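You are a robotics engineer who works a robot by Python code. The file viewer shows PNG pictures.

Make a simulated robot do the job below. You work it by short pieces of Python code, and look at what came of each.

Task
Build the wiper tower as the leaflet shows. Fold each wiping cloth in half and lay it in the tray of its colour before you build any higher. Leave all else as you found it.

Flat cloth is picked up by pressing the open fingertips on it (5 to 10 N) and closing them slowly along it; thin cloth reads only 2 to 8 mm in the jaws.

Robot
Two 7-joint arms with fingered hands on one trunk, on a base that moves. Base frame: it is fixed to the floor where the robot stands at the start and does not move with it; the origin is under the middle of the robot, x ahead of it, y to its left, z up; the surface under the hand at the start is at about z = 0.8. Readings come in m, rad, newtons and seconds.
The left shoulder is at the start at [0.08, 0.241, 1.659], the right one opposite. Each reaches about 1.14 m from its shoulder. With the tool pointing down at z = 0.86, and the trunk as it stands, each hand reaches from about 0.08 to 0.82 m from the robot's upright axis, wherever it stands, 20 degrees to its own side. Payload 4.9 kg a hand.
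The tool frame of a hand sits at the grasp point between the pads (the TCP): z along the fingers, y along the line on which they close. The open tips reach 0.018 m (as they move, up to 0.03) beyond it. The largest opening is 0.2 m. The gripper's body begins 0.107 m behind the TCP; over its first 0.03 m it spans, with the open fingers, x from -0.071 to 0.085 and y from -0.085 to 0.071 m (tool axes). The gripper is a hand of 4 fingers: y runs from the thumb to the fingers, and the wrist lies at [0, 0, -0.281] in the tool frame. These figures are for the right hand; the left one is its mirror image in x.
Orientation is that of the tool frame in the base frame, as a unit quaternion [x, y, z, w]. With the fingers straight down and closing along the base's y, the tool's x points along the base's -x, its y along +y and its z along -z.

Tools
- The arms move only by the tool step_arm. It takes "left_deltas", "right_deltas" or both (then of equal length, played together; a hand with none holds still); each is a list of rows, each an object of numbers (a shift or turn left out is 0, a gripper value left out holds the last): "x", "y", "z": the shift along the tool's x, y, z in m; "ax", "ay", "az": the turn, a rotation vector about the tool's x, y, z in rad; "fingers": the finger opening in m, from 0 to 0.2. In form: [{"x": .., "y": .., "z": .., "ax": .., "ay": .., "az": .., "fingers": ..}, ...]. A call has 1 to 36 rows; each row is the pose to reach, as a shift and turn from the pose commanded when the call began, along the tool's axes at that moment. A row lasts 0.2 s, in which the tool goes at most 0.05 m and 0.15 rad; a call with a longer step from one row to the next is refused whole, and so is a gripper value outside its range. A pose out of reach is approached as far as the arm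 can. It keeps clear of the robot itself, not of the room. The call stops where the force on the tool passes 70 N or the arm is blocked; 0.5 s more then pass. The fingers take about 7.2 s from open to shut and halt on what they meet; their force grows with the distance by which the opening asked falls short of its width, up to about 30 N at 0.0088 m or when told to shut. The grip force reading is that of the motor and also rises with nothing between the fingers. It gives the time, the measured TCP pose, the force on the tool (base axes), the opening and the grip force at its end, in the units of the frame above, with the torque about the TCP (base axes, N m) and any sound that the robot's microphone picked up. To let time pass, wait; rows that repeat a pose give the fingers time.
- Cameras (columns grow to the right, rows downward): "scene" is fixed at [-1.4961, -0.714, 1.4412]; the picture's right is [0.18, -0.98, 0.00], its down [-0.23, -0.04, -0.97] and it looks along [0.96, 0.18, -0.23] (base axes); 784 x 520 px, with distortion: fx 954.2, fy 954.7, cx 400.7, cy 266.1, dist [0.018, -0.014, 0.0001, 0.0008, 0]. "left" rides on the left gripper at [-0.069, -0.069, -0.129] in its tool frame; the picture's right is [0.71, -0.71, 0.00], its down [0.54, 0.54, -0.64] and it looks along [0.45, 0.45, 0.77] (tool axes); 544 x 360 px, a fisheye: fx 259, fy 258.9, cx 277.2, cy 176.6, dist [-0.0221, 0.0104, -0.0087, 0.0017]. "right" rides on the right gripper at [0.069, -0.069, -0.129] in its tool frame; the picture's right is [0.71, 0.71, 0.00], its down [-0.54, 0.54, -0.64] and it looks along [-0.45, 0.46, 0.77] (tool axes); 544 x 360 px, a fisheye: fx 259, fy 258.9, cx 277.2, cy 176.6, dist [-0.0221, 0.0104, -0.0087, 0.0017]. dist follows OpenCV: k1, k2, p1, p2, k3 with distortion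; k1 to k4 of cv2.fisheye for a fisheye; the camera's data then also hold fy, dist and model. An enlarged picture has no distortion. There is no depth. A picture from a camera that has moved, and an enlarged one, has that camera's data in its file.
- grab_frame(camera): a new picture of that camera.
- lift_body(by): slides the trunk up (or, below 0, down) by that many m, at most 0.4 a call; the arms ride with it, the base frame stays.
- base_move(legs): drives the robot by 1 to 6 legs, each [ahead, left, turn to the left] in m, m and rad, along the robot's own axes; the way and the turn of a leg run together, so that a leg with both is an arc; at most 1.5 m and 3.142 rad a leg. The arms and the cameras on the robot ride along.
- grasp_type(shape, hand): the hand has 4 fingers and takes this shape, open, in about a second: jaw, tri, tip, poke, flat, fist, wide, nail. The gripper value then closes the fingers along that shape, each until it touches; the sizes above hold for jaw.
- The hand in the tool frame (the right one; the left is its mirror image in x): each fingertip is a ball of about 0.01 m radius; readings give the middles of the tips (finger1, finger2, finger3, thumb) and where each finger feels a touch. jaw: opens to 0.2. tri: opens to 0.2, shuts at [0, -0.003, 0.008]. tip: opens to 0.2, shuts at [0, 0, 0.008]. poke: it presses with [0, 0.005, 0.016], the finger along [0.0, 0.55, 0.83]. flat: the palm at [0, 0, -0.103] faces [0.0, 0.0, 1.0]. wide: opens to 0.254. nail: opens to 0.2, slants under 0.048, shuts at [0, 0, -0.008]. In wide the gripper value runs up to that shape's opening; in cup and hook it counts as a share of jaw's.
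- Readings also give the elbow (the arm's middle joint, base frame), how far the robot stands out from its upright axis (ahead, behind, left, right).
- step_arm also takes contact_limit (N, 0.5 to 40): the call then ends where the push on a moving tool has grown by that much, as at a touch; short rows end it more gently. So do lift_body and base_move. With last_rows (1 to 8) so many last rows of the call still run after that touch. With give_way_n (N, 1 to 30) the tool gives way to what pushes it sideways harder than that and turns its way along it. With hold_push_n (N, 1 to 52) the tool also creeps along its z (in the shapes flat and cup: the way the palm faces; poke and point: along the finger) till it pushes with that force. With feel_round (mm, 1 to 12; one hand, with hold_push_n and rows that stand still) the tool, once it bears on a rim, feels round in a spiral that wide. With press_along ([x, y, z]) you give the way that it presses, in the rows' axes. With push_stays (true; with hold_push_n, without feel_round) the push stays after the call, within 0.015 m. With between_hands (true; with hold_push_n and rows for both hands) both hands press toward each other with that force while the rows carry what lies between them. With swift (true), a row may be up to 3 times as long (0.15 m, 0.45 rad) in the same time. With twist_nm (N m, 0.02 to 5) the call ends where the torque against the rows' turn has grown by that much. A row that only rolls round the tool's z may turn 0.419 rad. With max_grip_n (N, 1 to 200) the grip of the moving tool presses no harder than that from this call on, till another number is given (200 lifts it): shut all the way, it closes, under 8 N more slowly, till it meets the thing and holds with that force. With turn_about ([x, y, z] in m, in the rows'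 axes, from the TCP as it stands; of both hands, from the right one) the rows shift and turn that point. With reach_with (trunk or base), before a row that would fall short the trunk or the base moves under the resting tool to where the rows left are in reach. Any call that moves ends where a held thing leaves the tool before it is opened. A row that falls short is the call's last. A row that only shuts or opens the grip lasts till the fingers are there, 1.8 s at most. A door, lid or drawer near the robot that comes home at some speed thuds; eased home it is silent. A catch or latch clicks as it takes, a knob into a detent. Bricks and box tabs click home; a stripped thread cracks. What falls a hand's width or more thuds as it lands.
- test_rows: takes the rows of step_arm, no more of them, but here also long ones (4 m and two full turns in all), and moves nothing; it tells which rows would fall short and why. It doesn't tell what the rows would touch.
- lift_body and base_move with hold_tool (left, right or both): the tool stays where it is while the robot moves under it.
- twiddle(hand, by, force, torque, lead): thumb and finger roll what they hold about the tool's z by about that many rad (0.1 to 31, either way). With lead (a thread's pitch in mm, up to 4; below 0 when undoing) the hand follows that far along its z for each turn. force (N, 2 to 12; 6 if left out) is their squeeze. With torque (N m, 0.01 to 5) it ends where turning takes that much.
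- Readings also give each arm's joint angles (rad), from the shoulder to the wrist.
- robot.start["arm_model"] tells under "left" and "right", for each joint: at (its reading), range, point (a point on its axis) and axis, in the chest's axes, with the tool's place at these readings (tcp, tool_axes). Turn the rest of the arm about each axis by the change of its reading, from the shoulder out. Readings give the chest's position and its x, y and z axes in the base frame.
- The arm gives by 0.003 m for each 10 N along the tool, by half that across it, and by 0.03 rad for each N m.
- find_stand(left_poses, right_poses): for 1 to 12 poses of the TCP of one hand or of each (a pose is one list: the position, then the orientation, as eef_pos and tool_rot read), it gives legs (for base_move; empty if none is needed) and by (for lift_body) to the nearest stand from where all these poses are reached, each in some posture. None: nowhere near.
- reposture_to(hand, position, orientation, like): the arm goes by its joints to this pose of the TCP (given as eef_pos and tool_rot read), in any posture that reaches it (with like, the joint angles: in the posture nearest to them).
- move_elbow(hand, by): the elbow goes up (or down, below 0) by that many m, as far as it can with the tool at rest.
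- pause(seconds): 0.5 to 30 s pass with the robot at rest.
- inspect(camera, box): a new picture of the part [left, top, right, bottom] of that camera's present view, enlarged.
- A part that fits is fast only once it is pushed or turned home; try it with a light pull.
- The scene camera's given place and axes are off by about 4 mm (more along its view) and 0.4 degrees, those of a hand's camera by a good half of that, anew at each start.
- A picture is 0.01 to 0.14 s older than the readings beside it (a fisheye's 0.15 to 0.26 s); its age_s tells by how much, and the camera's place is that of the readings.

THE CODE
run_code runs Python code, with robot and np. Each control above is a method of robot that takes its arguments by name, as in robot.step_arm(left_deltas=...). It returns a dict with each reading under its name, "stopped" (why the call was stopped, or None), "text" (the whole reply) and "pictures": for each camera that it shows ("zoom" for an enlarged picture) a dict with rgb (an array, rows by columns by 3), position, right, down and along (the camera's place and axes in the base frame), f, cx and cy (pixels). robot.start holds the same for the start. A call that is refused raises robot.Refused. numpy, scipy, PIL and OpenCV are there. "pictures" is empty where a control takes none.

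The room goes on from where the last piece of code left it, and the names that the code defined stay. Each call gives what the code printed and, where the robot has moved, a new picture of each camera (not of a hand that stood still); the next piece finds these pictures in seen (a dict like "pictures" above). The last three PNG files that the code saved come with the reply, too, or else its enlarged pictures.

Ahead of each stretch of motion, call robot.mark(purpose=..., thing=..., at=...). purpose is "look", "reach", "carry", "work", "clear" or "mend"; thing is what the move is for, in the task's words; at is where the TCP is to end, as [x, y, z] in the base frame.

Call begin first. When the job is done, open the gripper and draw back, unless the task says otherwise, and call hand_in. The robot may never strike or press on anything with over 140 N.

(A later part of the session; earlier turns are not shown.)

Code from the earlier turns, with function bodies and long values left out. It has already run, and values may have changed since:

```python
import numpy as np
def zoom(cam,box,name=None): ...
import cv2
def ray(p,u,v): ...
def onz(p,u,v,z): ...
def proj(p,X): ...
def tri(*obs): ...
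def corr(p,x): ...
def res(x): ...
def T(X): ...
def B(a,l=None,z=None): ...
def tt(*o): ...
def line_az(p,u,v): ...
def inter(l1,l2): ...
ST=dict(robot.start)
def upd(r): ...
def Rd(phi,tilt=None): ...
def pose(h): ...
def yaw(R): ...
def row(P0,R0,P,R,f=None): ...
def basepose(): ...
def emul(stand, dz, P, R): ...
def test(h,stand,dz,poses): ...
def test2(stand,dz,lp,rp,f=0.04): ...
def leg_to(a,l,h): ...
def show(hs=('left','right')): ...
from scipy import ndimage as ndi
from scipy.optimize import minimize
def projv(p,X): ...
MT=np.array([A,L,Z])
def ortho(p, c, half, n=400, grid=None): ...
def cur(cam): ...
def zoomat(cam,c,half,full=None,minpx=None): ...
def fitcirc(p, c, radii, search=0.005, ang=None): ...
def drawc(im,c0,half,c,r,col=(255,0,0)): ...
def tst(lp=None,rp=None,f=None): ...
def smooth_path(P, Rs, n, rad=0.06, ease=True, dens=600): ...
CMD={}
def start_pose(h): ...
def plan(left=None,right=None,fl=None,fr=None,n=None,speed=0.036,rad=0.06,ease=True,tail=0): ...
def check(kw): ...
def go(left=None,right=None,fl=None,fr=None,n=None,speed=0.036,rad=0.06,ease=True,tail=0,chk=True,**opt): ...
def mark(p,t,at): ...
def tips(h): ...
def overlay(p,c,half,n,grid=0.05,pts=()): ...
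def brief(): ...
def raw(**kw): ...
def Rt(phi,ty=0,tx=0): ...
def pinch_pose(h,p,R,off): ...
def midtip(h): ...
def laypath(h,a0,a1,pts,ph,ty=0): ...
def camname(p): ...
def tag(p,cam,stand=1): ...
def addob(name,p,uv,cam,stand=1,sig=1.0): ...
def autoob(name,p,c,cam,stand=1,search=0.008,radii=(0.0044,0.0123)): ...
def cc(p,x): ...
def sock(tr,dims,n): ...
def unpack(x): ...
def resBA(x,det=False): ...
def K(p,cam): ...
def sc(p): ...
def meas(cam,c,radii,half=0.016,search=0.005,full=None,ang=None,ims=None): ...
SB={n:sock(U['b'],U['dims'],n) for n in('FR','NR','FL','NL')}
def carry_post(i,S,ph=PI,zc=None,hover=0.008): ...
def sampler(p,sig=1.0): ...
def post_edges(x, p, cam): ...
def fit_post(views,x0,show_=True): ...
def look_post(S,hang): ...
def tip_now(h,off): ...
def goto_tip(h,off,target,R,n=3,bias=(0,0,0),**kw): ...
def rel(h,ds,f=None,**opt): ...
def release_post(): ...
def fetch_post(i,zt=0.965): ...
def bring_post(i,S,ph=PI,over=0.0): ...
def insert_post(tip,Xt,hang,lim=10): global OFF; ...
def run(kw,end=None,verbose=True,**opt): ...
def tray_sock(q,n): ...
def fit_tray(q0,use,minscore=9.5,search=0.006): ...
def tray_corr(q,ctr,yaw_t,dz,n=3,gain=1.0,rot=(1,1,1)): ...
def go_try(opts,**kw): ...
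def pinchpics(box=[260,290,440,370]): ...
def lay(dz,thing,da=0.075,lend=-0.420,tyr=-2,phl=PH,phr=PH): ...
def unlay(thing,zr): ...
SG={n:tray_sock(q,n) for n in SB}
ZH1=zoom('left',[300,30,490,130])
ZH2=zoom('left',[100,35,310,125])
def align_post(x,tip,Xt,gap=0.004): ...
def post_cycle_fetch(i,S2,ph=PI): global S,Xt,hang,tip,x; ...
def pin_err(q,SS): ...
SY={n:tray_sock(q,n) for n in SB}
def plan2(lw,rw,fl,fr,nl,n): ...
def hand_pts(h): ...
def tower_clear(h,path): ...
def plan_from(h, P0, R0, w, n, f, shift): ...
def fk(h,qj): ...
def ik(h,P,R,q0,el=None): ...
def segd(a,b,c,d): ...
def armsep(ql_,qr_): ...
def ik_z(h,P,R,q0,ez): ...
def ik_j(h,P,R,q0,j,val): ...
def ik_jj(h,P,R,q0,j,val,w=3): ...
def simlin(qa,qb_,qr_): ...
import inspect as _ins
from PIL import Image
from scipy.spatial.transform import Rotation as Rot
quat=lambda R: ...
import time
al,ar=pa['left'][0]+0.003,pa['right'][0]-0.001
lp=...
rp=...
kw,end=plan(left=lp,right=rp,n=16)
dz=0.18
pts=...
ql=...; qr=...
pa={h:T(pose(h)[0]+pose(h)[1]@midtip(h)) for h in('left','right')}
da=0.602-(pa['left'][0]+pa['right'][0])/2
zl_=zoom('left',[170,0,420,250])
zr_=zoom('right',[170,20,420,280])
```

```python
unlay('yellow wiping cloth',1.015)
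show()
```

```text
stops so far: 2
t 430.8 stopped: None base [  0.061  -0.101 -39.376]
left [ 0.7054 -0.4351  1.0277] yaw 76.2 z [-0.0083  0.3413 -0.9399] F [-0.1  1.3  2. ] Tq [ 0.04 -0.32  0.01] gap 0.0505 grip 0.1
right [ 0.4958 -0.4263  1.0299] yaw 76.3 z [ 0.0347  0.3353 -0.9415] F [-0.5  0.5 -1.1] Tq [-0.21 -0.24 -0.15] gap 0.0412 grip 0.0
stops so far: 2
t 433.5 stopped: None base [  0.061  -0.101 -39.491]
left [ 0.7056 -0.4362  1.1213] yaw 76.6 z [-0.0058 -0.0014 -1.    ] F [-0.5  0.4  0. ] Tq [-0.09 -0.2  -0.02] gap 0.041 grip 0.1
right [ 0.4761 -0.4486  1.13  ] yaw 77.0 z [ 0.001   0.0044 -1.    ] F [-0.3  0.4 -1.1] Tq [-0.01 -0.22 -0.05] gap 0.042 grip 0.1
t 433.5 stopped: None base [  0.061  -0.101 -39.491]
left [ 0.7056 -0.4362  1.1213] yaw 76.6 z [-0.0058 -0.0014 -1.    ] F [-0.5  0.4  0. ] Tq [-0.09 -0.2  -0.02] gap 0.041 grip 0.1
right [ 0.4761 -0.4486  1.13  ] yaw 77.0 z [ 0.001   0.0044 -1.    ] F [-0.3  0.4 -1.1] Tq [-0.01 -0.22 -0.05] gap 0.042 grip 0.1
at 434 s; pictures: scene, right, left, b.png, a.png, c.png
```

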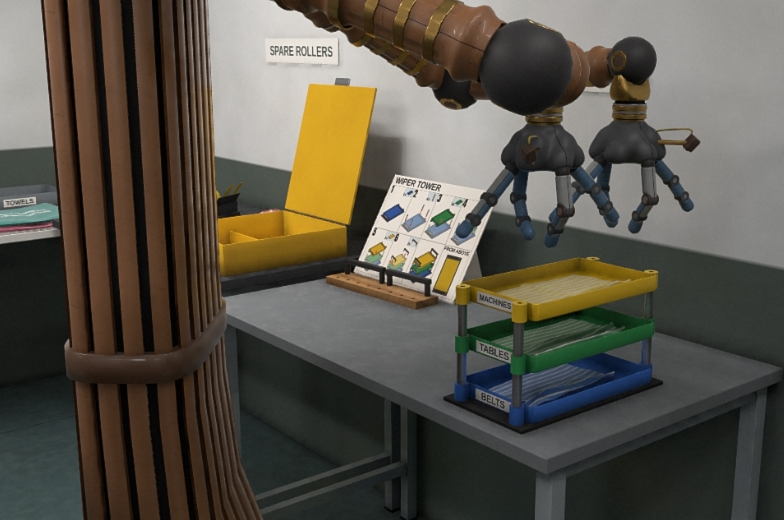

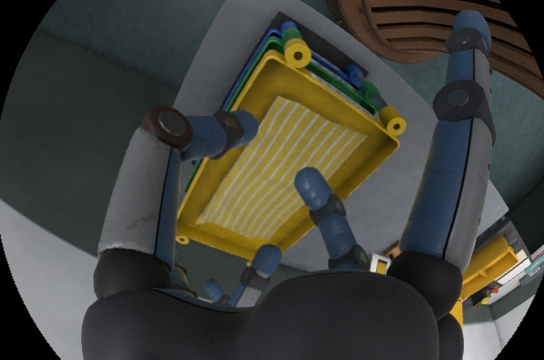

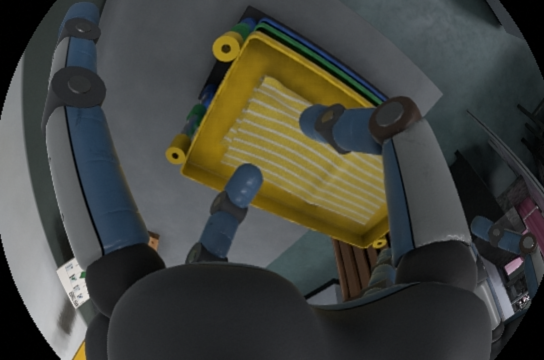

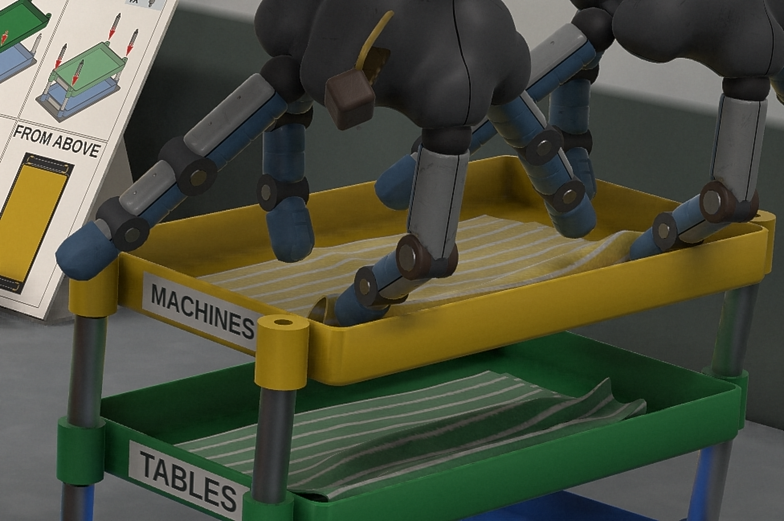

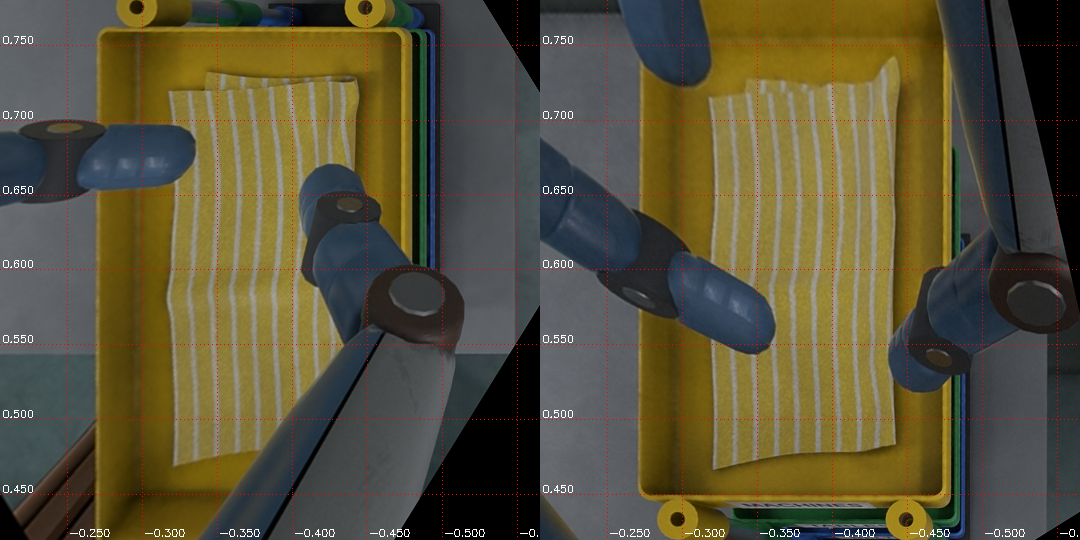

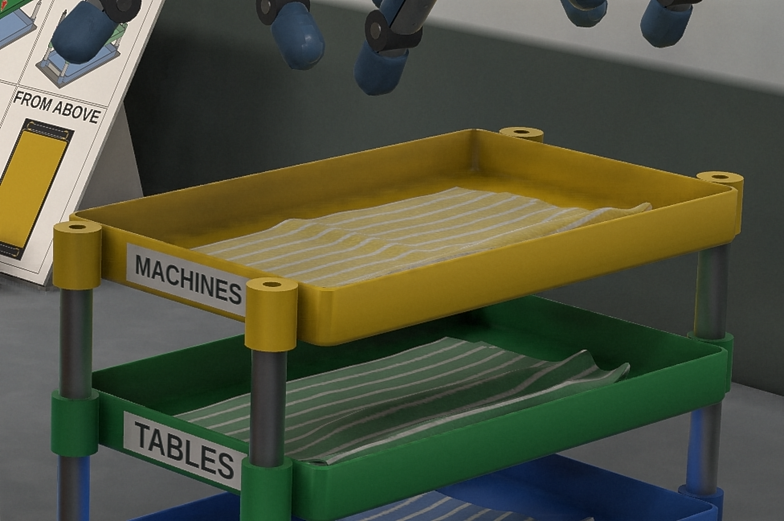

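```python
print(SY); print(SG); print(SB)
zoom('scene',[430,240,690,440],'b.png')
```

```text
{'FR': array([ 0.7739, -0.4545,  1.0149]), 'NR': array([ 0.4299, -0.4534,  1.0149]), 'FL': array([ 0.7744, -0.3145,  1.0148]), 'NL': array([ 0.4304, -0.3134,  1.0148])}
{'FR': array([ 0.7736, -0.4542,  0.9251]), 'NR': array([ 0.4296, -0.4535,  0.9251]), 'FL': array([ 0.7739, -0.3142,  0.9252]), 'NL': array([ 0.4299, -0.3136,  0.9252])}
{'FR': array([ 0.7736, -0.454 ,  0.8347]), 'NR': array([ 0.4296, -0.4536,  0.8347]), 'FL': array([ 0.7738, -0.3141,  0.8347]), 'NL': array([ 0.4297, -0.3137,  0.8347])}
at 434 s; pictures: b.png
```

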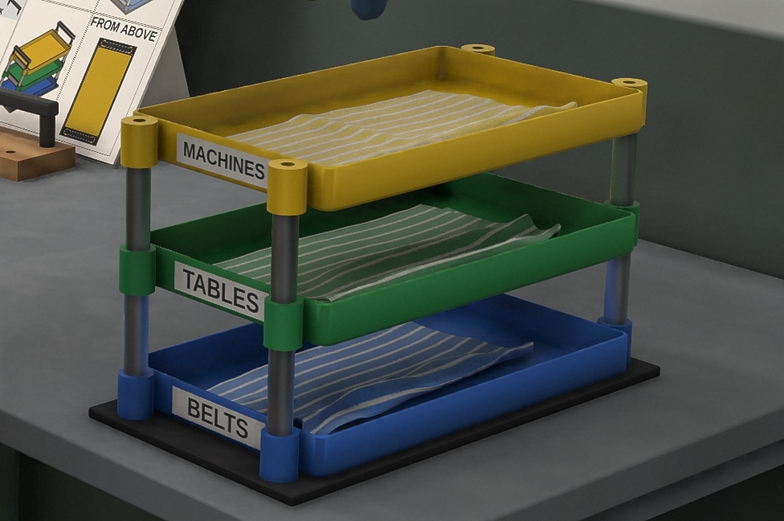

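```python
ims=[]; M2={}
fl_=cur('left'); fr_=cur('right'); fs_=cur('scene')
for nm,cam,full in [('FL','left',fl_),('FR','left',fl_),('NL','right',fr_),('NR','right',fr_),('FR','right',fr_)]:
    try:
        X,s,z=meas(cam,SY[nm],[0.0044,0.0123],half=0.022,search=0.009,full=full,ims=ims)
        M2[nm,cam]=(X,z); print(nm,cam,X.round(4),((X-SY[nm])*1000).round(1),round(s,2))
    except Exception as e: print(nm,cam,e)
Image.fromarray(np.hstack(ims)).save('a.png')
ims=[]
for lev,S in (('Y',SY),('G',SG),('B',SB)):
  for nm in ('NL','NR','FL','FR'):
    if lev!='Y' and nm=='FL': continue
    z=zoomat('scene',S[nm],0.03,fs_); zk=K(z,'scene'); im=np.ascontiguousarray(z['rgb']).copy()
    t=np.linspace(0,2*np.pi,40)
    for r_,dz_ in ((0.0123,0),(0.0123,-0.03)):
        uv=projv(zk,(S[nm]+np.stack([r_*np.cos(t),r_*np.sin(t),0*t+dz_],-1))@MT)
        for u,v in uv: cv2.circle(im,(int(round(u)),int(round(v))),1,(255,0,0),-1)
    ims.append(cv2.resize(im,(300,300)))
Image.fromarray(np.vstack([np.hstack(ims[:5]),np.hstack(ims[5:])])).save('b.png')
```

```text
FL left [ 0.7739 -0.3149  1.0148] [-0.4 -0.4  0. ] 18.58
FR left [ 0.7738 -0.4545  1.0149] [-0.1 -0.   0. ] 21.17
NL right [ 0.4301 -0.3133  1.0148] [-0.3  0.1  0. ] 18.93
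NR right [ 0.4299 -0.4534  1.0149] [-0.  0.  0.] 19.2
FR right [ 0.7723 -0.4543  1.0149] [-1.6  0.2  0. ] 18.85
at 434 s; pictures: a.png, b.png
```

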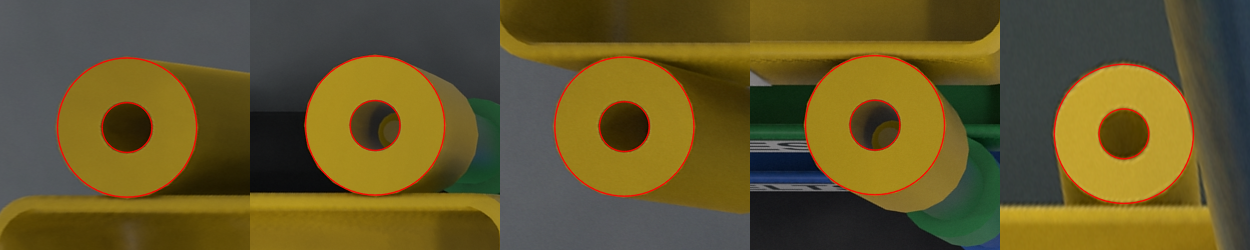

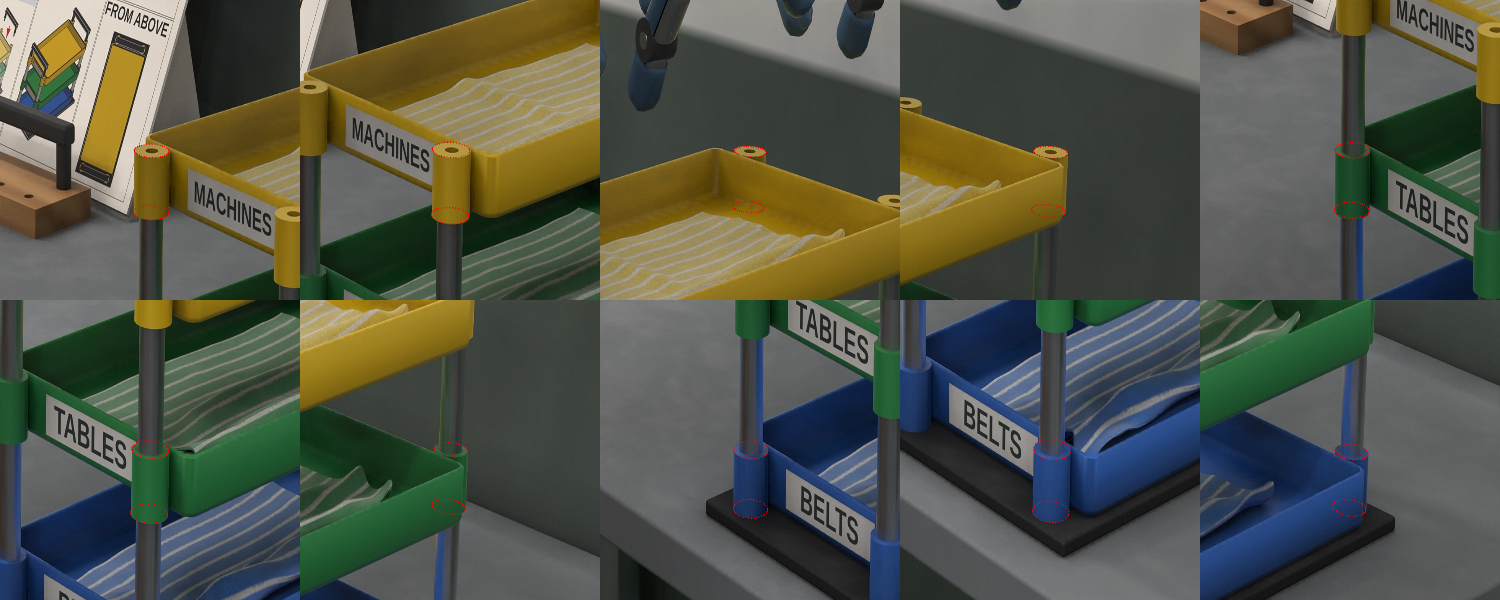

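```python
print(type(ZH1), ZH1.keys() if isinstance(ZH1,dict) else '')
Image.fromarray(np.hstack([cv2.resize(ZH1['rgb'],(700,int(700*ZH1['rgb'].shape[0]/ZH1['rgb'].shape[1])))[:460],cv2.resize(ZH2['rgb'],(700,int(700*ZH2['rgb'].shape[0]/ZH2['rgb'].shape[1])))[:460]])).save('a.png') if ZH1['rgb'].shape==ZH2['rgb'].shape else (Image.fromarray(ZH1['rgb']).save('a.png'),Image.fromarray(ZH2['rgb']).save('c.png'))
ZS=zoom('scene',[320,240,450,320],'b.png')
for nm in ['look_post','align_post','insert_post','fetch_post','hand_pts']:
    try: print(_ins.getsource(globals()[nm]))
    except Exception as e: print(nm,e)
print(ST['left_joint angles'],ST['right_joint angles'])
```

```text
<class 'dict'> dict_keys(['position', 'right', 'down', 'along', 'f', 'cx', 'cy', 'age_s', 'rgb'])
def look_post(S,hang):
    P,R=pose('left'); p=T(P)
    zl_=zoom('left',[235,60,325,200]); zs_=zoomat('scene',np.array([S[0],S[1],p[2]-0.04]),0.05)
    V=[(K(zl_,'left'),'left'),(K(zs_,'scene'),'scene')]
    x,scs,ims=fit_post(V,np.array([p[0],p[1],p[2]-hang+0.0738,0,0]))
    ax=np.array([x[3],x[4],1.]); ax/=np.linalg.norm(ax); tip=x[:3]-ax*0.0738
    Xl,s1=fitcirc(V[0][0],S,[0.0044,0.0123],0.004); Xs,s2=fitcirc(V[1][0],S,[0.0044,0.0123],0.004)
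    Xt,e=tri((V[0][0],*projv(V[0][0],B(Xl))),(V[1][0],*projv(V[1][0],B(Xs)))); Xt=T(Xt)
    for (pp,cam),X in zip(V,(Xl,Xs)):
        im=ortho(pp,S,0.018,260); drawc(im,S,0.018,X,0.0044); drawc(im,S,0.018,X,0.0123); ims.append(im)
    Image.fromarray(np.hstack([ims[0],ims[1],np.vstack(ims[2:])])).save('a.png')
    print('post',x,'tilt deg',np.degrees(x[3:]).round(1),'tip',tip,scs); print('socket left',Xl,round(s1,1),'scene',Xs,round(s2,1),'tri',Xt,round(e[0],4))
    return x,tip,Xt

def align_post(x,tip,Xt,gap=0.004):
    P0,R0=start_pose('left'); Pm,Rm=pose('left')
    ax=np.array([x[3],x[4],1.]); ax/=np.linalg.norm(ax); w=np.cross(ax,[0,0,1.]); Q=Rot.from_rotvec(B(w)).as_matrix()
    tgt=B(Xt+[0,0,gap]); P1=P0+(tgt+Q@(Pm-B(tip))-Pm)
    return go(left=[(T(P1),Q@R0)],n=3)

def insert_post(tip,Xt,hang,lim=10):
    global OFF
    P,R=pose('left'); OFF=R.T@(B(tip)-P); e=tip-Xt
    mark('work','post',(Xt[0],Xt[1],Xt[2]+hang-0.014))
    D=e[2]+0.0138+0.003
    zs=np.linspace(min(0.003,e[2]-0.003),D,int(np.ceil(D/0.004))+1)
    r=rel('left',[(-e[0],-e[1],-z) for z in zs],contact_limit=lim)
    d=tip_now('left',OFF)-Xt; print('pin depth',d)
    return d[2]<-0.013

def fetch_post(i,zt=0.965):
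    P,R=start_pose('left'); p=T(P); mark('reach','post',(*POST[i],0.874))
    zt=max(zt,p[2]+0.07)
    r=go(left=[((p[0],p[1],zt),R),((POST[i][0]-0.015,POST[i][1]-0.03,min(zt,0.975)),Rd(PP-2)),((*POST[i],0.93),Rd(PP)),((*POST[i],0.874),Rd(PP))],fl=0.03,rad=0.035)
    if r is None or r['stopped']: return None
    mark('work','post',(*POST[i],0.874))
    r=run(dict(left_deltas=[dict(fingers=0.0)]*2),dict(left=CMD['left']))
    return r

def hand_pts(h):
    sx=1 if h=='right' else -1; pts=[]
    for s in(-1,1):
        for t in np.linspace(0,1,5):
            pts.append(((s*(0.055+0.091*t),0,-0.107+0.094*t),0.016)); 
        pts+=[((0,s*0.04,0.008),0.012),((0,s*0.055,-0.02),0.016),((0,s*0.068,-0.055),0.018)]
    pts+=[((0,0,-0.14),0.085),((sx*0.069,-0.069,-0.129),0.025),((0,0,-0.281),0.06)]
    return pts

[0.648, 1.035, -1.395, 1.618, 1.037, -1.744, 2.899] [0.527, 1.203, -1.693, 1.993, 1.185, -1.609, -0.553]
at 434 s; pictures: a.png, b.png
```

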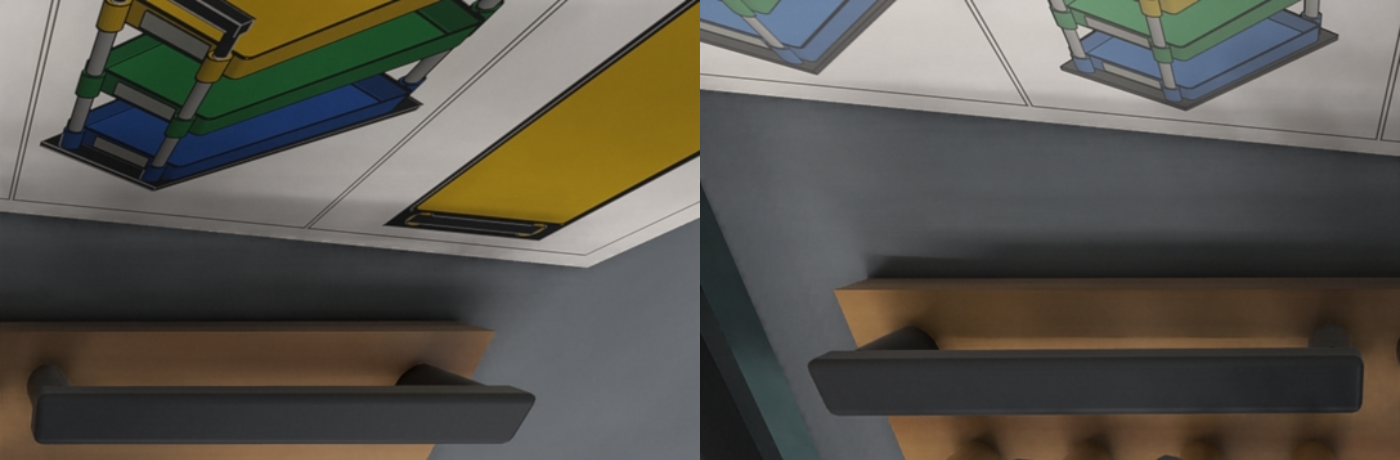

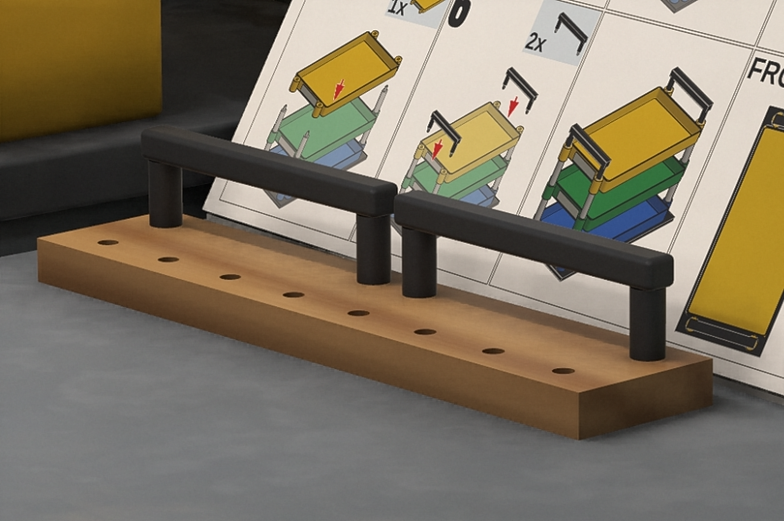

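```python
HD=dict(L=0.077,W=0.008,H=0.014,LEG=0.031,RL=0.007,RP=0.004,PIN=0.0138)
def hframe(x):
    # x: a,l,z of the point midway between the leg shoulders; yaw (rad, bar direction from l), roll about a (rad), pitch about the bar
    return np.array(x[:3]),Rot.from_euler('ZXY',x[3:6]).as_matrix()
def hsegs(x,cam,D,pins=True):
    O,Q=hframe(x); c=Q.T@(cam-O); segs=[]
    e=0.0003
    lo=np.array([-D['W']+e,-D['L']+e,D['LEG']+e]); hi=np.array([D['W']-e,D['L']-e,D['LEG']+D['H']-e])
    vis=lambda ax,s:(c[ax]>hi[ax]) if s else (c[ax]<lo[ax])
    for ax in range(3):
        o=[k for k in range(3) if k!=ax]
        for s0 in(0,1):
            for s1 in(0,1):
                if vis(o[0],s0)!=vis(o[1],s1):
                    p=np.zeros(3); p[o[0]]=(lo,hi)[s0][o[0]]; p[o[1]]=(lo,hi)[s1][o[1]]; q=p.copy(); p[ax]=lo[ax]+0.002; q[ax]=hi[ax]-0.002
                    segs.append((p,q,24 if ax==1 else 8))
    for s in(-1,1):
        C=np.array([0,s*0.07,0.]); d=c-C; hd=np.hypot(d[0],d[1]); u=np.array([d[0],d[1],0])/hd; n=np.array([-u[1],u[0],0]); te=d[2]/hd
        top=D['LEG']-max(0,te)*0.009-0.001
        for sg in(-1,1):
            if top>0.003: segs.append((C+sg*n*D['RL']+[0,0,0.0005],C+sg*n*D['RL']+[0,0,top],10))
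            if pins and te<1.5: segs.append((C+sg*n*D['RP']+[0,0,-max(0,te)*0.006-0.001],C+sg*n*D['RP']+[0,0,-0.0105],6))
        tt_=np.radians(np.linspace(-80,80,9)); arc=[C+D['RL']*(np.cos(t)*u+np.sin(t)*n) for t in tt_]
        for i in range(8): segs.append((arc[i],arc[i+1],1))
    return [(O+Q@p,O+Q@q,n) for p,q,n in segs]
def hprep(p,mask=None,sig=1.0):
    im=np.sqrt(ndi.gaussian_filter(p['rgb'].astype(float),(sig,sig,0))); return dict(p=p,im=im,cam=T(np.array(p['position'])),mask=mask)
def hpts(v,x,D,pins):
    S=hsegs(x,v['cam'],D,pins); P=[];P2=[]
    for p,q,n in S:
        t=(np.arange(n)+0.5)/n; P.append(p+t[:,None]*(q-p)); P2.append(p+t[:,None]*(q-p)+(q-p)/np.linalg.norm(q-p)*1e-4)
    P=np.vstack(P);P2=np.vstack(P2); uv=projv(v['p'],P@MT); d=projv(v['p'],P2@MT)-uv; d/=np.linalg.norm(d,axis=1,keepdims=True)+1e-12
    return uv,np.stack([-d[:,1],d[:,0]],1)
def hscore(v,x,D,pins,w=1.5):
    uv,n=hpts(v,x,D,pins); H_,W_=v['im'].shape[:2]
    f=lambda q:np.stack([ndi.map_coordinates(v['im'][...,k],[q[:,1],q[:,0]],order=1,mode='nearest') for k in range(3)],-1)
    g=np.sqrt(np.linalg.norm(f(uv+w*n)-f(uv-w*n),axis=1))
    ok=(uv[:,0]>0)&(uv[:,0]<W_)&(uv[:,1]>0)&(uv[:,1]<H_)
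    return (g*ok).sum()/len(g)
def hdraw(v,x,D,pins,size=None):
    im=np.ascontiguousarray((255*(v['p']['rgb']/255.)**0.7).astype(np.uint8)); uv,n=hpts(v,x,D,pins)
    for u,w in uv: cv2.circle(im,(int(round(u*16)),int(round(w*16))),14,(255,0,0),-1,cv2.LINE_AA,4)
    if size: im=cv2.resize(im,(int(im.shape[1]*size/im.shape[0]),size))
    return im
def hfit(pics,x0,free,D=None,pins=False,dims=(),prior=None):
    D=dict(D or HD); x=np.array(x0,float); step=np.array([1e-3,1e-3,1e-3,0.012,0.012,0.02])
    for sig,w in((4,5),(2,2.5),(1,1.5)):
        V=[hprep(p,sig=sig) for p in pics]
        def un(y):
            xx=x.copy(); xx[list(free)]=x[list(free)]+y[:len(free)]*step[list(free)]; DD=dict(D)
            for k,d in enumerate(dims): DD[d]=D[d]+y[len(free)+k]*5e-4
            return xx,DD
        def f(y):
            xx,DD=un(y); return -sum(hscore(v,xx,DD,pins,w) for v in V)
        n=len(free)+len(dims)
        o=minimize(f,np.zeros(n),method='Nelder-Mead',options=dict(xatol=0.02,fatol=1e-4,maxfev=900,initial_simplex=np.vstack([np.zeros(n),np.eye(n)*sig/3])))
        x,D=un(o.x)
    return x,D,[round(hscore(v,x,D,pins),2) for v in V],V
print(ZH1['position'],T(np.array(ZH1['position'])),T(np.array(ZH2['position'])))
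outs=[]
H1,D1,s1,V=hfit([K(ZH1,'left'),K(ZS,'scene')],[0.8005,0.303,0.8175,np.radians(4.4),0,0],[0,1,2,3],dims=('L','W','H','LEG','RL'))
print(H1.round(4),np.degrees(H1[3]),{k:round(v,4) for k,v in D1.items()},s1); outs.append(np.hstack([hdraw(v,H1,D1,False,460) for v in V]))
H2,D2,s2,V=hfit([K(ZH2,'left'),K(ZS,'scene')],[0.7885,0.4695,0.8175,np.radians(4.4),0,0],[0,1,2,3],dims=('L','W','H','LEG','RL'))
print(H2.round(4),np.degrees(H2[3]),{k:round(v,4) for k,v in D2.items()},s2); outs.append(np.hstack([hdraw(v,H2,D2,False,460) for v in V]))
Image.fromarray(outs[0]).save('a.png'); Image.fromarray(outs[1]).save('b.png')
```

```text
[ 0.9091 -0.2498  1.0483] [0.8495 0.4089 1.0483] [0.8495 0.4089 1.0483]
[0.8    0.3012 0.8168 0.0741 0.     0.    ] 4.247357735018289 {'L': np.float64(0.0782), 'W': np.float64(0.0076), 'H': np.float64(0.0129), 'LEG': np.float64(0.0307), 'RL': np.float64(0.0073), 'RP': 0.004, 'PIN': 0.0138} [np.float64(1.56), np.float64(2.46)]
[0.7874 0.4705 0.8171 0.0801 0.     0.    ] 4.587069151169048 {'L': np.float64(0.0782), 'W': np.float64(0.0075), 'H': np.float64(0.0133), 'LEG': np.float64(0.0303), 'RL': np.float64(0.0074), 'RP': 0.004, 'PIN': 0.0138} [np.float64(1.49), np.float64(1.99)]
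at 434 s; pictures: a.png, b.png
```

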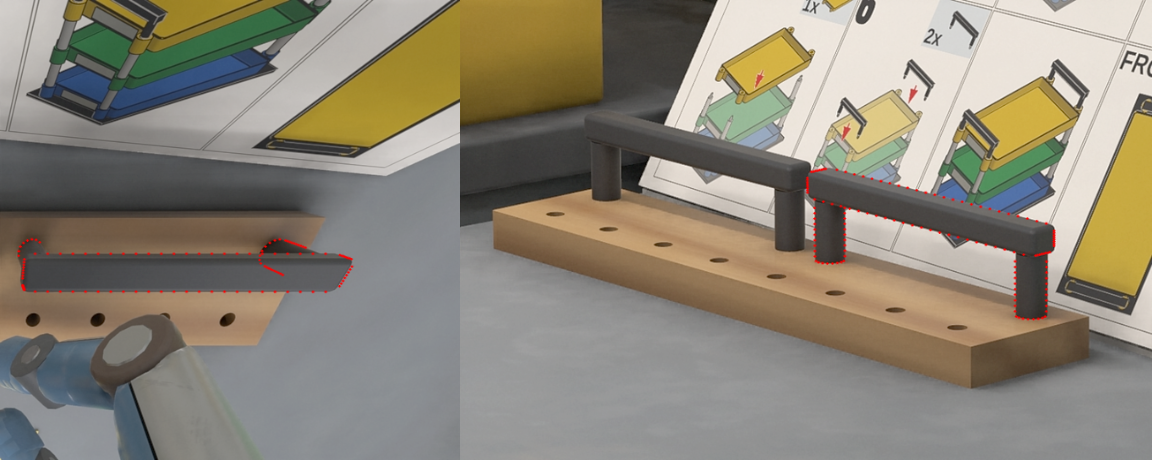

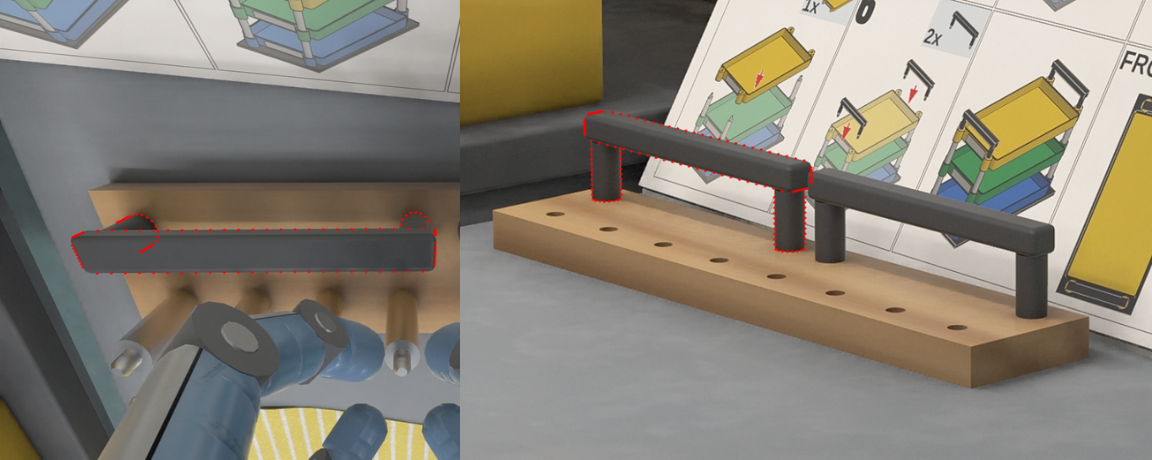

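```python
HD=dict(L=0.0784,W=0.0077,H=0.0134,LEG=0.0303,RL=0.0074,RP=0.004,PIN=0.0138)
az=np.radians(32); RPARK=Rot.from_rotvec(B(np.sin(az),-np.cos(az),0)*np.radians(30)).as_matrix()@Rd(77)
print(T(RPARK[:,2]))
lw=[((0.72,-0.30,1.13),Rd(88)),((0.77,0.15,1.07),Rd(128)),((0.800,0.3012,0.99),Rd(139.3)),((0.800,0.3012,0.93),Rd(139.3))]
rw=[((0.42,-0.56,1.18),Rd(77)),((0.33,-0.66,1.22),RPARK)]
kw,end=plan2(rw and lw,rw,0.06,None,26,26); print(check(kw))
ql=np.array(ST['left_joint angles'])
for p_,R_ in lw+[((0.8,0.3012,0.861),Rd(139.3))]:
    ql,e=ik('left',B(*p_),R_,ql); print(ql.round(2),round(e,3),fk('left',ql)[2][3].round(2))
for p_,R_ in [((0.774,-0.384,1.06),Rd(135)),((0.43,-0.384,1.06),Rd(135))]:
    q_,e=ik('left',B(*p_),R_,np.array(ST['left_joint angles'])); print(q_.round(2),round(e,3),fk('left',q_)[2][3].round(2))
```

```text
[ 0.424  0.265 -0.866]
left hand would fall short: row 17, 18, 19, 20 (row 17: joint 1, 7 at its end (1 is at the shoulder); short by 0.012 m and 0.017 rad; another posture of the arm reaches the last pose; with reach_with the robot looks for a place from which the rows are in reach)
[ 0.97  0.95 -1.44  1.87  0.99 -1.85  3.  ] 0.0 [0.64 0.1  1.32]
[ 1.87  1.31 -1.89  1.9   1.24 -1.39  3.  ] 0.926 [0.48 0.42 1.45]
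[ 1.87  1.46 -2.16  1.61  1.41 -0.99  2.94] 0.0 [0.48 0.43 1.5 ]
[ 1.83  1.37 -2.2   1.49  1.38 -0.94  2.91] 0.0 [0.49 0.42 1.46]
[ 1.79  1.26 -2.23  1.34  1.35 -0.87  2.86] 0.0 [0.5  0.39 1.41]
[-0.11  0.52  0.14  1.49 -0.08 -2.    3.  ] 0.0 [ 0.46 -0.15  1.21]
[ 1.37 -0.56 -1.58  2.09 -0.63 -2.01  2.95] 0.0 [ 0.12 -0.15  1.2 ]
at 434 s; pictures: scene
```

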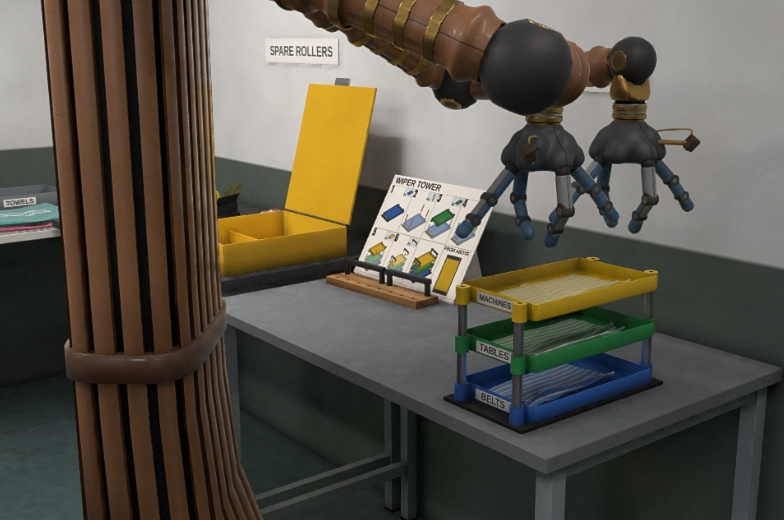

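```python
for ph in (49.3,-40.7):
    print('phi',ph)
    lw=[((0.72,-0.30,1.13),Rd(77+(ph-77)*0.15)),((0.78,0.15,1.07),Rd(77+(ph-77)*0.8)),((0.800,0.3012,0.99),Rd(ph)),((0.800,0.3012,0.93),Rd(ph))]
    kw,end=plan2(lw,rw,0.06,None,26,26); print(check(kw))
    ql=np.array(ST['left_joint angles'])
    seq=lw+[((0.8,0.3012,0.861),Rd(ph)),((0.8,0.3012,0.95),Rd(ph)),((0.79,0.0,1.1),Rd(ph)),((0.774,-0.384,1.12),Rd(ph-4.4)),((0.774,-0.384,1.06),Rd(ph-4.4)),((0.78,0,1.1),Rd(ph)),((0.787,0.4705,0.98),Rd(ph)),((0.787,0.4705,0.861),Rd(ph)),((0.76,0.42,0.98),Rd(ph)),((0.62,0.0,1.1),Rd(ph)),((0.43,-0.384,1.11),Rd(ph-4.4)),((0.43,-0.384,1.06),Rd(ph-4.4))]
    for p_,R_ in seq:
        ql,e=ik('left',B(*p_),R_,ql); print(p_,ql.round(2),round(e,3),fk('left',ql)[2][3].round(2))
```

```text
phi 49.3
every row is in reach
(0.72, -0.3, 1.13) [ 0.98  1.02 -1.5   1.87  1.05 -1.79  2.78] 0.0 [0.66 0.1  1.34]
(0.78, 0.15, 1.07) [ 1.87  1.33 -1.91  1.93  1.22 -1.35  1.79] 0.0 [0.48 0.42 1.45]
(0.8, 0.3012, 0.99) [ 1.87  1.46 -2.16  1.61  1.41 -0.99  1.37] 0.0 [0.48 0.43 1.5 ]
(0.8, 0.3012, 0.93) [ 1.83  1.37 -2.2   1.49  1.38 -0.94  1.34] 0.0 [0.49 0.42 1.46]
(0.8, 0.3012, 0.861) [ 1.79  1.26 -2.23  1.34  1.35 -0.87  1.29] 0.0 [0.5  0.39 1.41]
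(0.8, 0.3012, 0.95) [ 1.85  1.4  -2.19  1.53  1.39 -0.95  1.35] 0.0 [0.49 0.42 1.48]
(0.79, 0.0, 1.1) [ 1.52  1.53 -1.99  1.97  1.35 -1.2   2.05] 0.0 [0.61 0.34 1.54]
(0.774, -0.384, 1.12) [ 0.73  1.46 -1.83  1.56  1.45 -1.31  2.34] 0.0 [0.73 0.01 1.51]
(0.774, -0.384, 1.06) [ 0.7   1.39 -1.89  1.49  1.4  -1.25  2.32] 0.0 [0.72 0.   1.48]
(0.78, 0, 1.1) [ 1.5   1.59 -2.05  2.    1.38 -1.13  2.09] 0.0 [0.62 0.33 1.56]
(0.787, 0.4705, 0.98) [ 1.87  1.55 -2.35  1.29  1.81 -0.81  0.88] 0.0 [0.48 0.44 1.54]
(0.787, 0.4705, 0.861) [ 1.79  1.31 -2.37  0.99  1.81 -0.77  0.76] 0.0 [0.5  0.4  1.43]
(0.76, 0.42, 0.98) [ 1.87  1.62 -2.42  1.49  1.73 -0.73  1.07] 0.0 [0.48 0.44 1.56]
(0.62, 0.0, 1.1) [ 1.65  1.54 -2.13  2.39  1.11 -1.23  2.39] 0.0 [0.57 0.38 1.54]
(0.43, -0.384, 1.11) [ 0.6   1.   -1.71  2.15  1.01 -1.78  3.  ] 0.0 [ 0.65 -0.04  1.33]
(0.43, -0.384, 1.06) [ 0.63  0.96 -1.79  2.09  0.94 -1.7   2.97] 0.0 [ 0.64 -0.03  1.31]
phi -40.7
every row is in reach
(0.72, -0.3, 1.13) [ 0.98  1.05 -1.53  1.87  1.08 -1.75  2.56] 0.0 [0.67 0.11 1.35]
(0.78, 0.15, 1.07) [ 1.86  1.35 -1.92  1.93  1.23 -1.33  0.54] 0.0 [0.49 0.42 1.46]
(0.8, 0.3012, 0.99) [ 1.87  1.46 -2.16  1.61  1.41 -0.99 -0.2 ] 0.0 [0.48 0.43 1.5 ]
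(0.8, 0.3012, 0.93) [ 1.83  1.37 -2.2   1.49  1.38 -0.94 -0.23] 0.0 [0.49 0.42 1.46]
(0.8, 0.3012, 0.861) [ 1.79  1.26 -2.23  1.34  1.35 -0.87 -0.28] 0.0 [0.5  0.39 1.41]
(0.8, 0.3012, 0.95) [ 1.85  1.4  -2.19  1.53  1.39 -0.95 -0.22] 0.0 [0.49 0.42 1.48]
(0.79, 0.0, 1.1) [ 1.52  1.53 -1.99  1.97  1.35 -1.2   0.48] 0.0 [0.61 0.34 1.54]
(0.774, -0.384, 1.12) [ 0.73  1.46 -1.83  1.56  1.45 -1.31  0.76] 0.0 [0.73 0.01 1.51]
(0.774, -0.384, 1.06) [ 0.7   1.39 -1.89  1.49  1.4  -1.25  0.75] 0.0 [0.72 0.   1.48]
(0.78, 0, 1.1) [ 1.5   1.59 -2.05  2.    1.38 -1.13  0.52] 0.0 [0.62 0.33 1.56]
(0.787, 0.4705, 0.98) [ 1.87  1.55 -2.35  1.29  1.81 -0.81 -0.69] 0.0 [0.48 0.44 1.54]
(0.787, 0.4705, 0.861) [ 1.79  1.31 -2.37  0.99  1.81 -0.77 -0.81] 0.0 [0.5  0.4  1.43]
(0.76, 0.42, 0.98) [ 1.87  1.62 -2.42  1.49  1.73 -0.73 -0.5 ] 0.0 [0.48 0.44 1.56]
(0.62, 0.0, 1.1) [ 1.65  1.54 -2.13  2.39  1.11 -1.23  0.82] 0.0 [0.57 0.38 1.54]
(0.43, -0.384, 1.11) [ 0.54  1.28 -1.86  2.15  1.17 -1.51  1.57] 0.0 [ 0.69 -0.07  1.43]
(0.43, -0.384, 1.06) [ 0.54  1.23 -1.94  2.09  1.09 -1.45  1.55] 0.0 [ 0.69 -0.06  1.41]
at 434 s; pictures: scene
```

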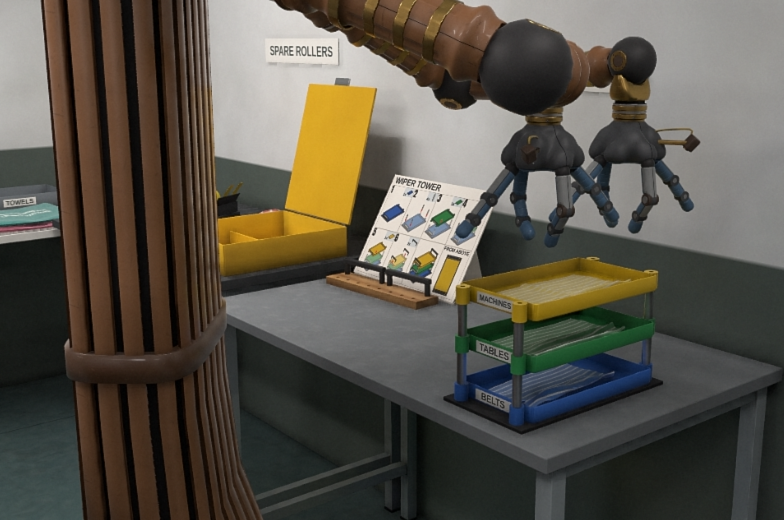

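```python
PHH=-40.75
mark('reach','handle',(0.800,0.3012,0.861))
r=upd(robot.grasp_type(shape='jaw',hand='left')); print(r['stopped'],ST['left_finger_gap'],ST['left_fingertips'])
lw=[((0.72,-0.30,1.135),Rd(59)),((0.775,0.15,1.07),Rd(-22)),((0.795,0.295,0.99),Rd(PHH+2)),((0.800,0.3012,0.925),Rd(PHH))]
kw,end=plan2(lw,rw,lambda i,n:max(0.06,0.2-0.006*(i+1)),None,30,30); c=check(kw); print(c)
if 'every row is in reach' in c:
    r=run(kw,end,max_grip_n=200)
    print(ST['left_joint angles'],ST['left_fingertips'])
    time.sleep(0.6)
    za=zoom('left',[150,20,410,220],'a.png'); zs_=zoom('scene',[320,200,470,320],'b.png')
```

```text
None 0.1923 [[-0.111, 0.0009, 0.0082], [0.0001, 0.1083, 0.0084], [0.11, -0.0001, 0.0084], [0.0002, -0.1096, 0.0084]]
every row is in reach
stops so far: 2
t 441.7 stopped: None base [  0.061  -0.101 -39.491]
left [0.8002 0.3012 0.9253] yaw -40.8 z [-0.0057  0.0028 -1.    ] F [-0.4  0.3  0.3] Tq [-0.17 -0.02  0.2 ] gap 0.0597 grip 0.0
right [ 0.3308 -0.6608  1.2183] yaw 81.1 z [ 0.42    0.2645 -0.8681] F [-0.4 -0.2  1.7] Tq [ 0.03 -0.11 -0.09] gap 0.042 grip 0.1
[1.822, 1.363, -2.206, 1.47, 1.388, -0.934, -0.246] [[-0.0396, -0.0001, 0.0073], [0.0, 0.0389, 0.0082], [0.0392, -0.0003, 0.0077], [-0.0004, -0.0396, 0.0075]]
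at 442 s; pictures: scene, right, left, a.png, b.png
```

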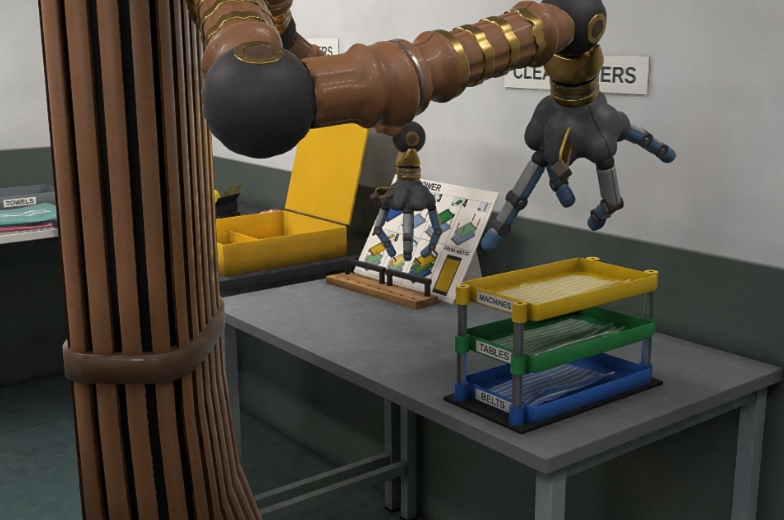

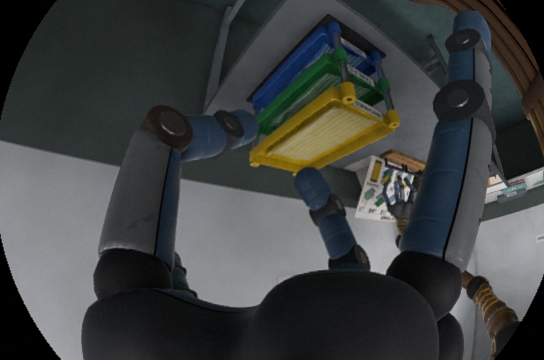

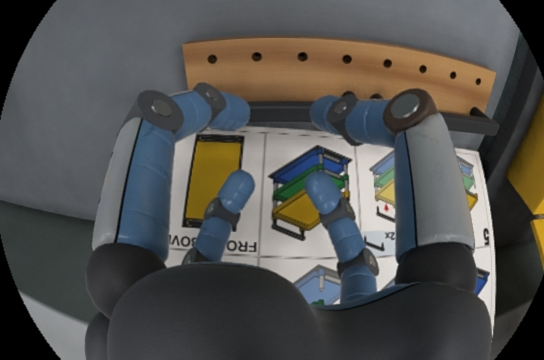

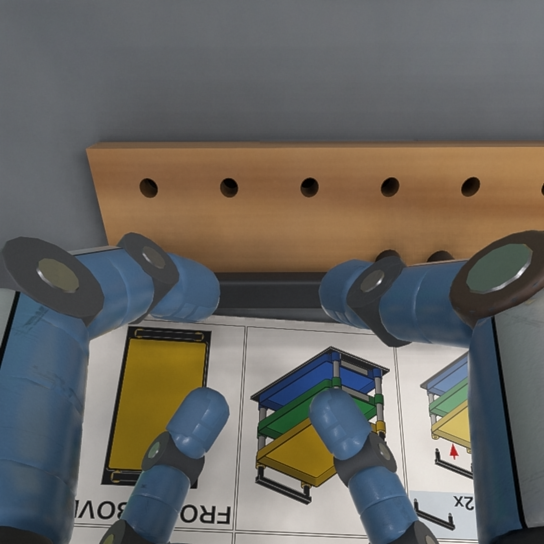

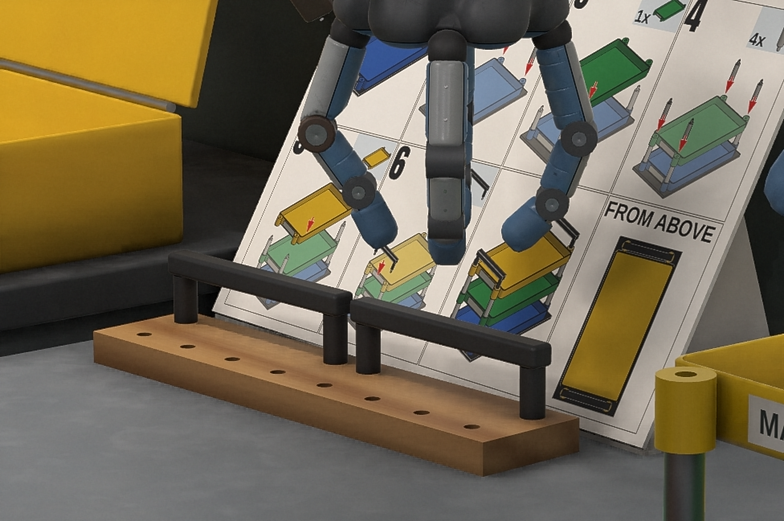

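```python
x,_,s,V=hfit([K(za,'left'),K(ZS,'scene')],H1,[0,1,2,3]); print(x.round(4),np.degrees(x[3]),s)
Image.fromarray(np.hstack([hdraw(v,x,HD,False,544) for v in V])).save('a.png')
# leaflet lower edge
pk=K(za,'left')
for u,v in [(130,316),(240,318),(320,321),(400,324)]: print(onz(pk,u,v,0.80))
```

```text
[0.7965 0.2964 0.8185 0.0737 0.     0.    ] 4.220058677081639 [np.float64(0.75), np.float64(2.45)]
[ 0.7788 -0.3995  0.8   ]
[ 0.825  -0.3407  0.8   ]
[ 0.8599 -0.2982  0.8   ]
[ 0.8951 -0.2553  0.8   ]
at 442 s; pictures: a.png
```

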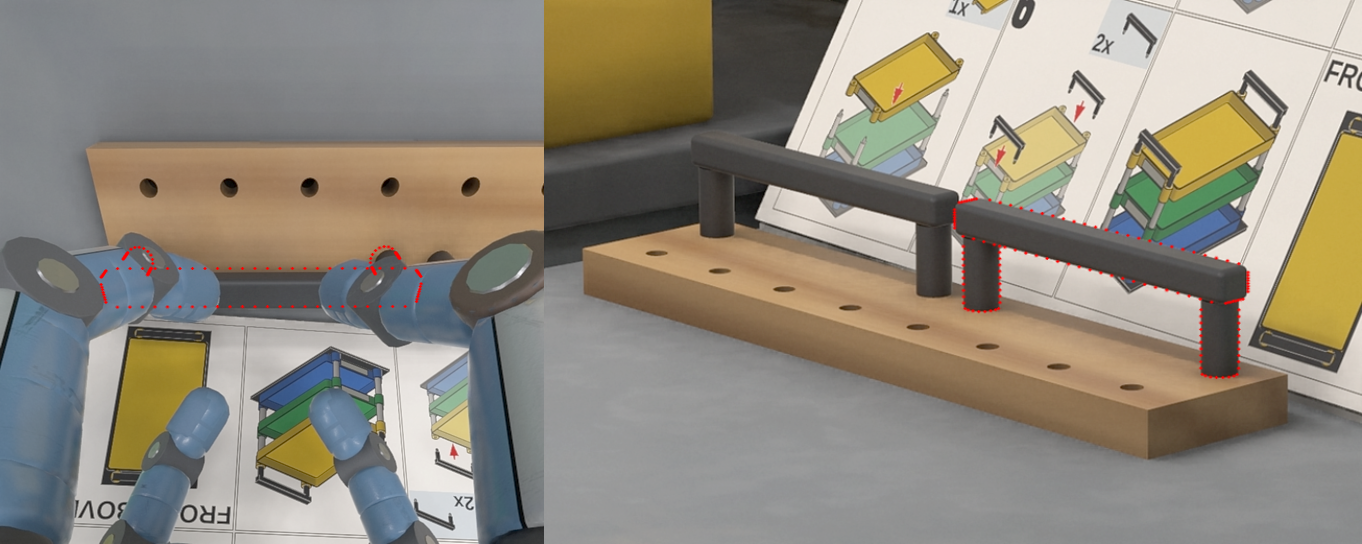

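```python
zb=zoom('left',[230,75,370,135]); v=hprep(K(zb,'left'))
Image.fromarray(hdraw(v,H1,HD,False,460)).save('a.png')
for u,w in [(130,316),(240,318),(320,321),(400,324)]: print(T(onz(pk,u,w,0.80)))
```

```text
[0.8496 0.2104 0.8   ]
[0.8458 0.2851 0.8   ]
[0.8442 0.34   0.8   ]
[0.8426 0.3955 0.8   ]
at 442 s; pictures: a.png
```

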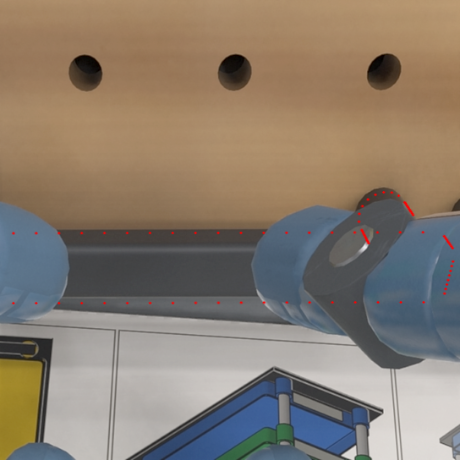

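```python
mark('reach','handle',(0.7986,0.3004,0.8612))
r=go(left=[((0.7986,0.3004,0.8612),Rd(PHH))],fl=0.048,n=6)
print(ST['left_fingertips'])
mark('work','handle',(0.7986,0.3004,0.8612))
r=run(dict(left_deltas=[dict(fingers=0.0)]*2),dict(left=CMD['left']),max_grip_n=14)
print(ST['left_fingertips'],[l for l in r['text'].split('\n') if 'touch' in l])
time.sleep(0.6)
za=zoom('left',[150,60,410,260],'a.png'); zs_=zoom('scene',[340,220,460,320],'b.png')
```

```text
stops so far: 2
t 443.4 stopped: None base [  0.061  -0.101 -39.491]
left [0.7992 0.3007 0.8612] yaw -40.8 z [-0.0057 -0.     -1.    ] F [ 0.3 -1.6  0.9] Tq [0.25 0.03 0.13] gap 0.0477 grip 0.2
[[-0.0349, -0.0002, 0.0072], [0.0005, 0.0331, 0.0078], [0.0333, 0.0008, 0.0078], [-0.0003, -0.0339, 0.0079]]
stops so far: 2
t 445.3 stopped: None base [  0.061  -0.101 -39.491]
left [0.799  0.3007 0.8612] yaw -40.7 z [-0.0071  0.0014 -1.    ] F [ 0.  -0.4  1.1] Tq [0.07 0.12 0.22] gap 0.0255 grip 14.5
[[-0.0148, -0.0051, 0.0062], [0.0041, 0.0181, 0.0057], [0.0177, 0.0036, 0.0061], [0.0, -0.0196, 0.0062]] ['left_touch: [[-0.0099, 0.0004, 0.005], [-0.0004, 0.0136, 0.0045], [0.0139, -0.0005, 0.0065], [0.0047, -0.0143, 0.0067]]']
at 445 s; pictures: scene, left, a.png, b.png
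```

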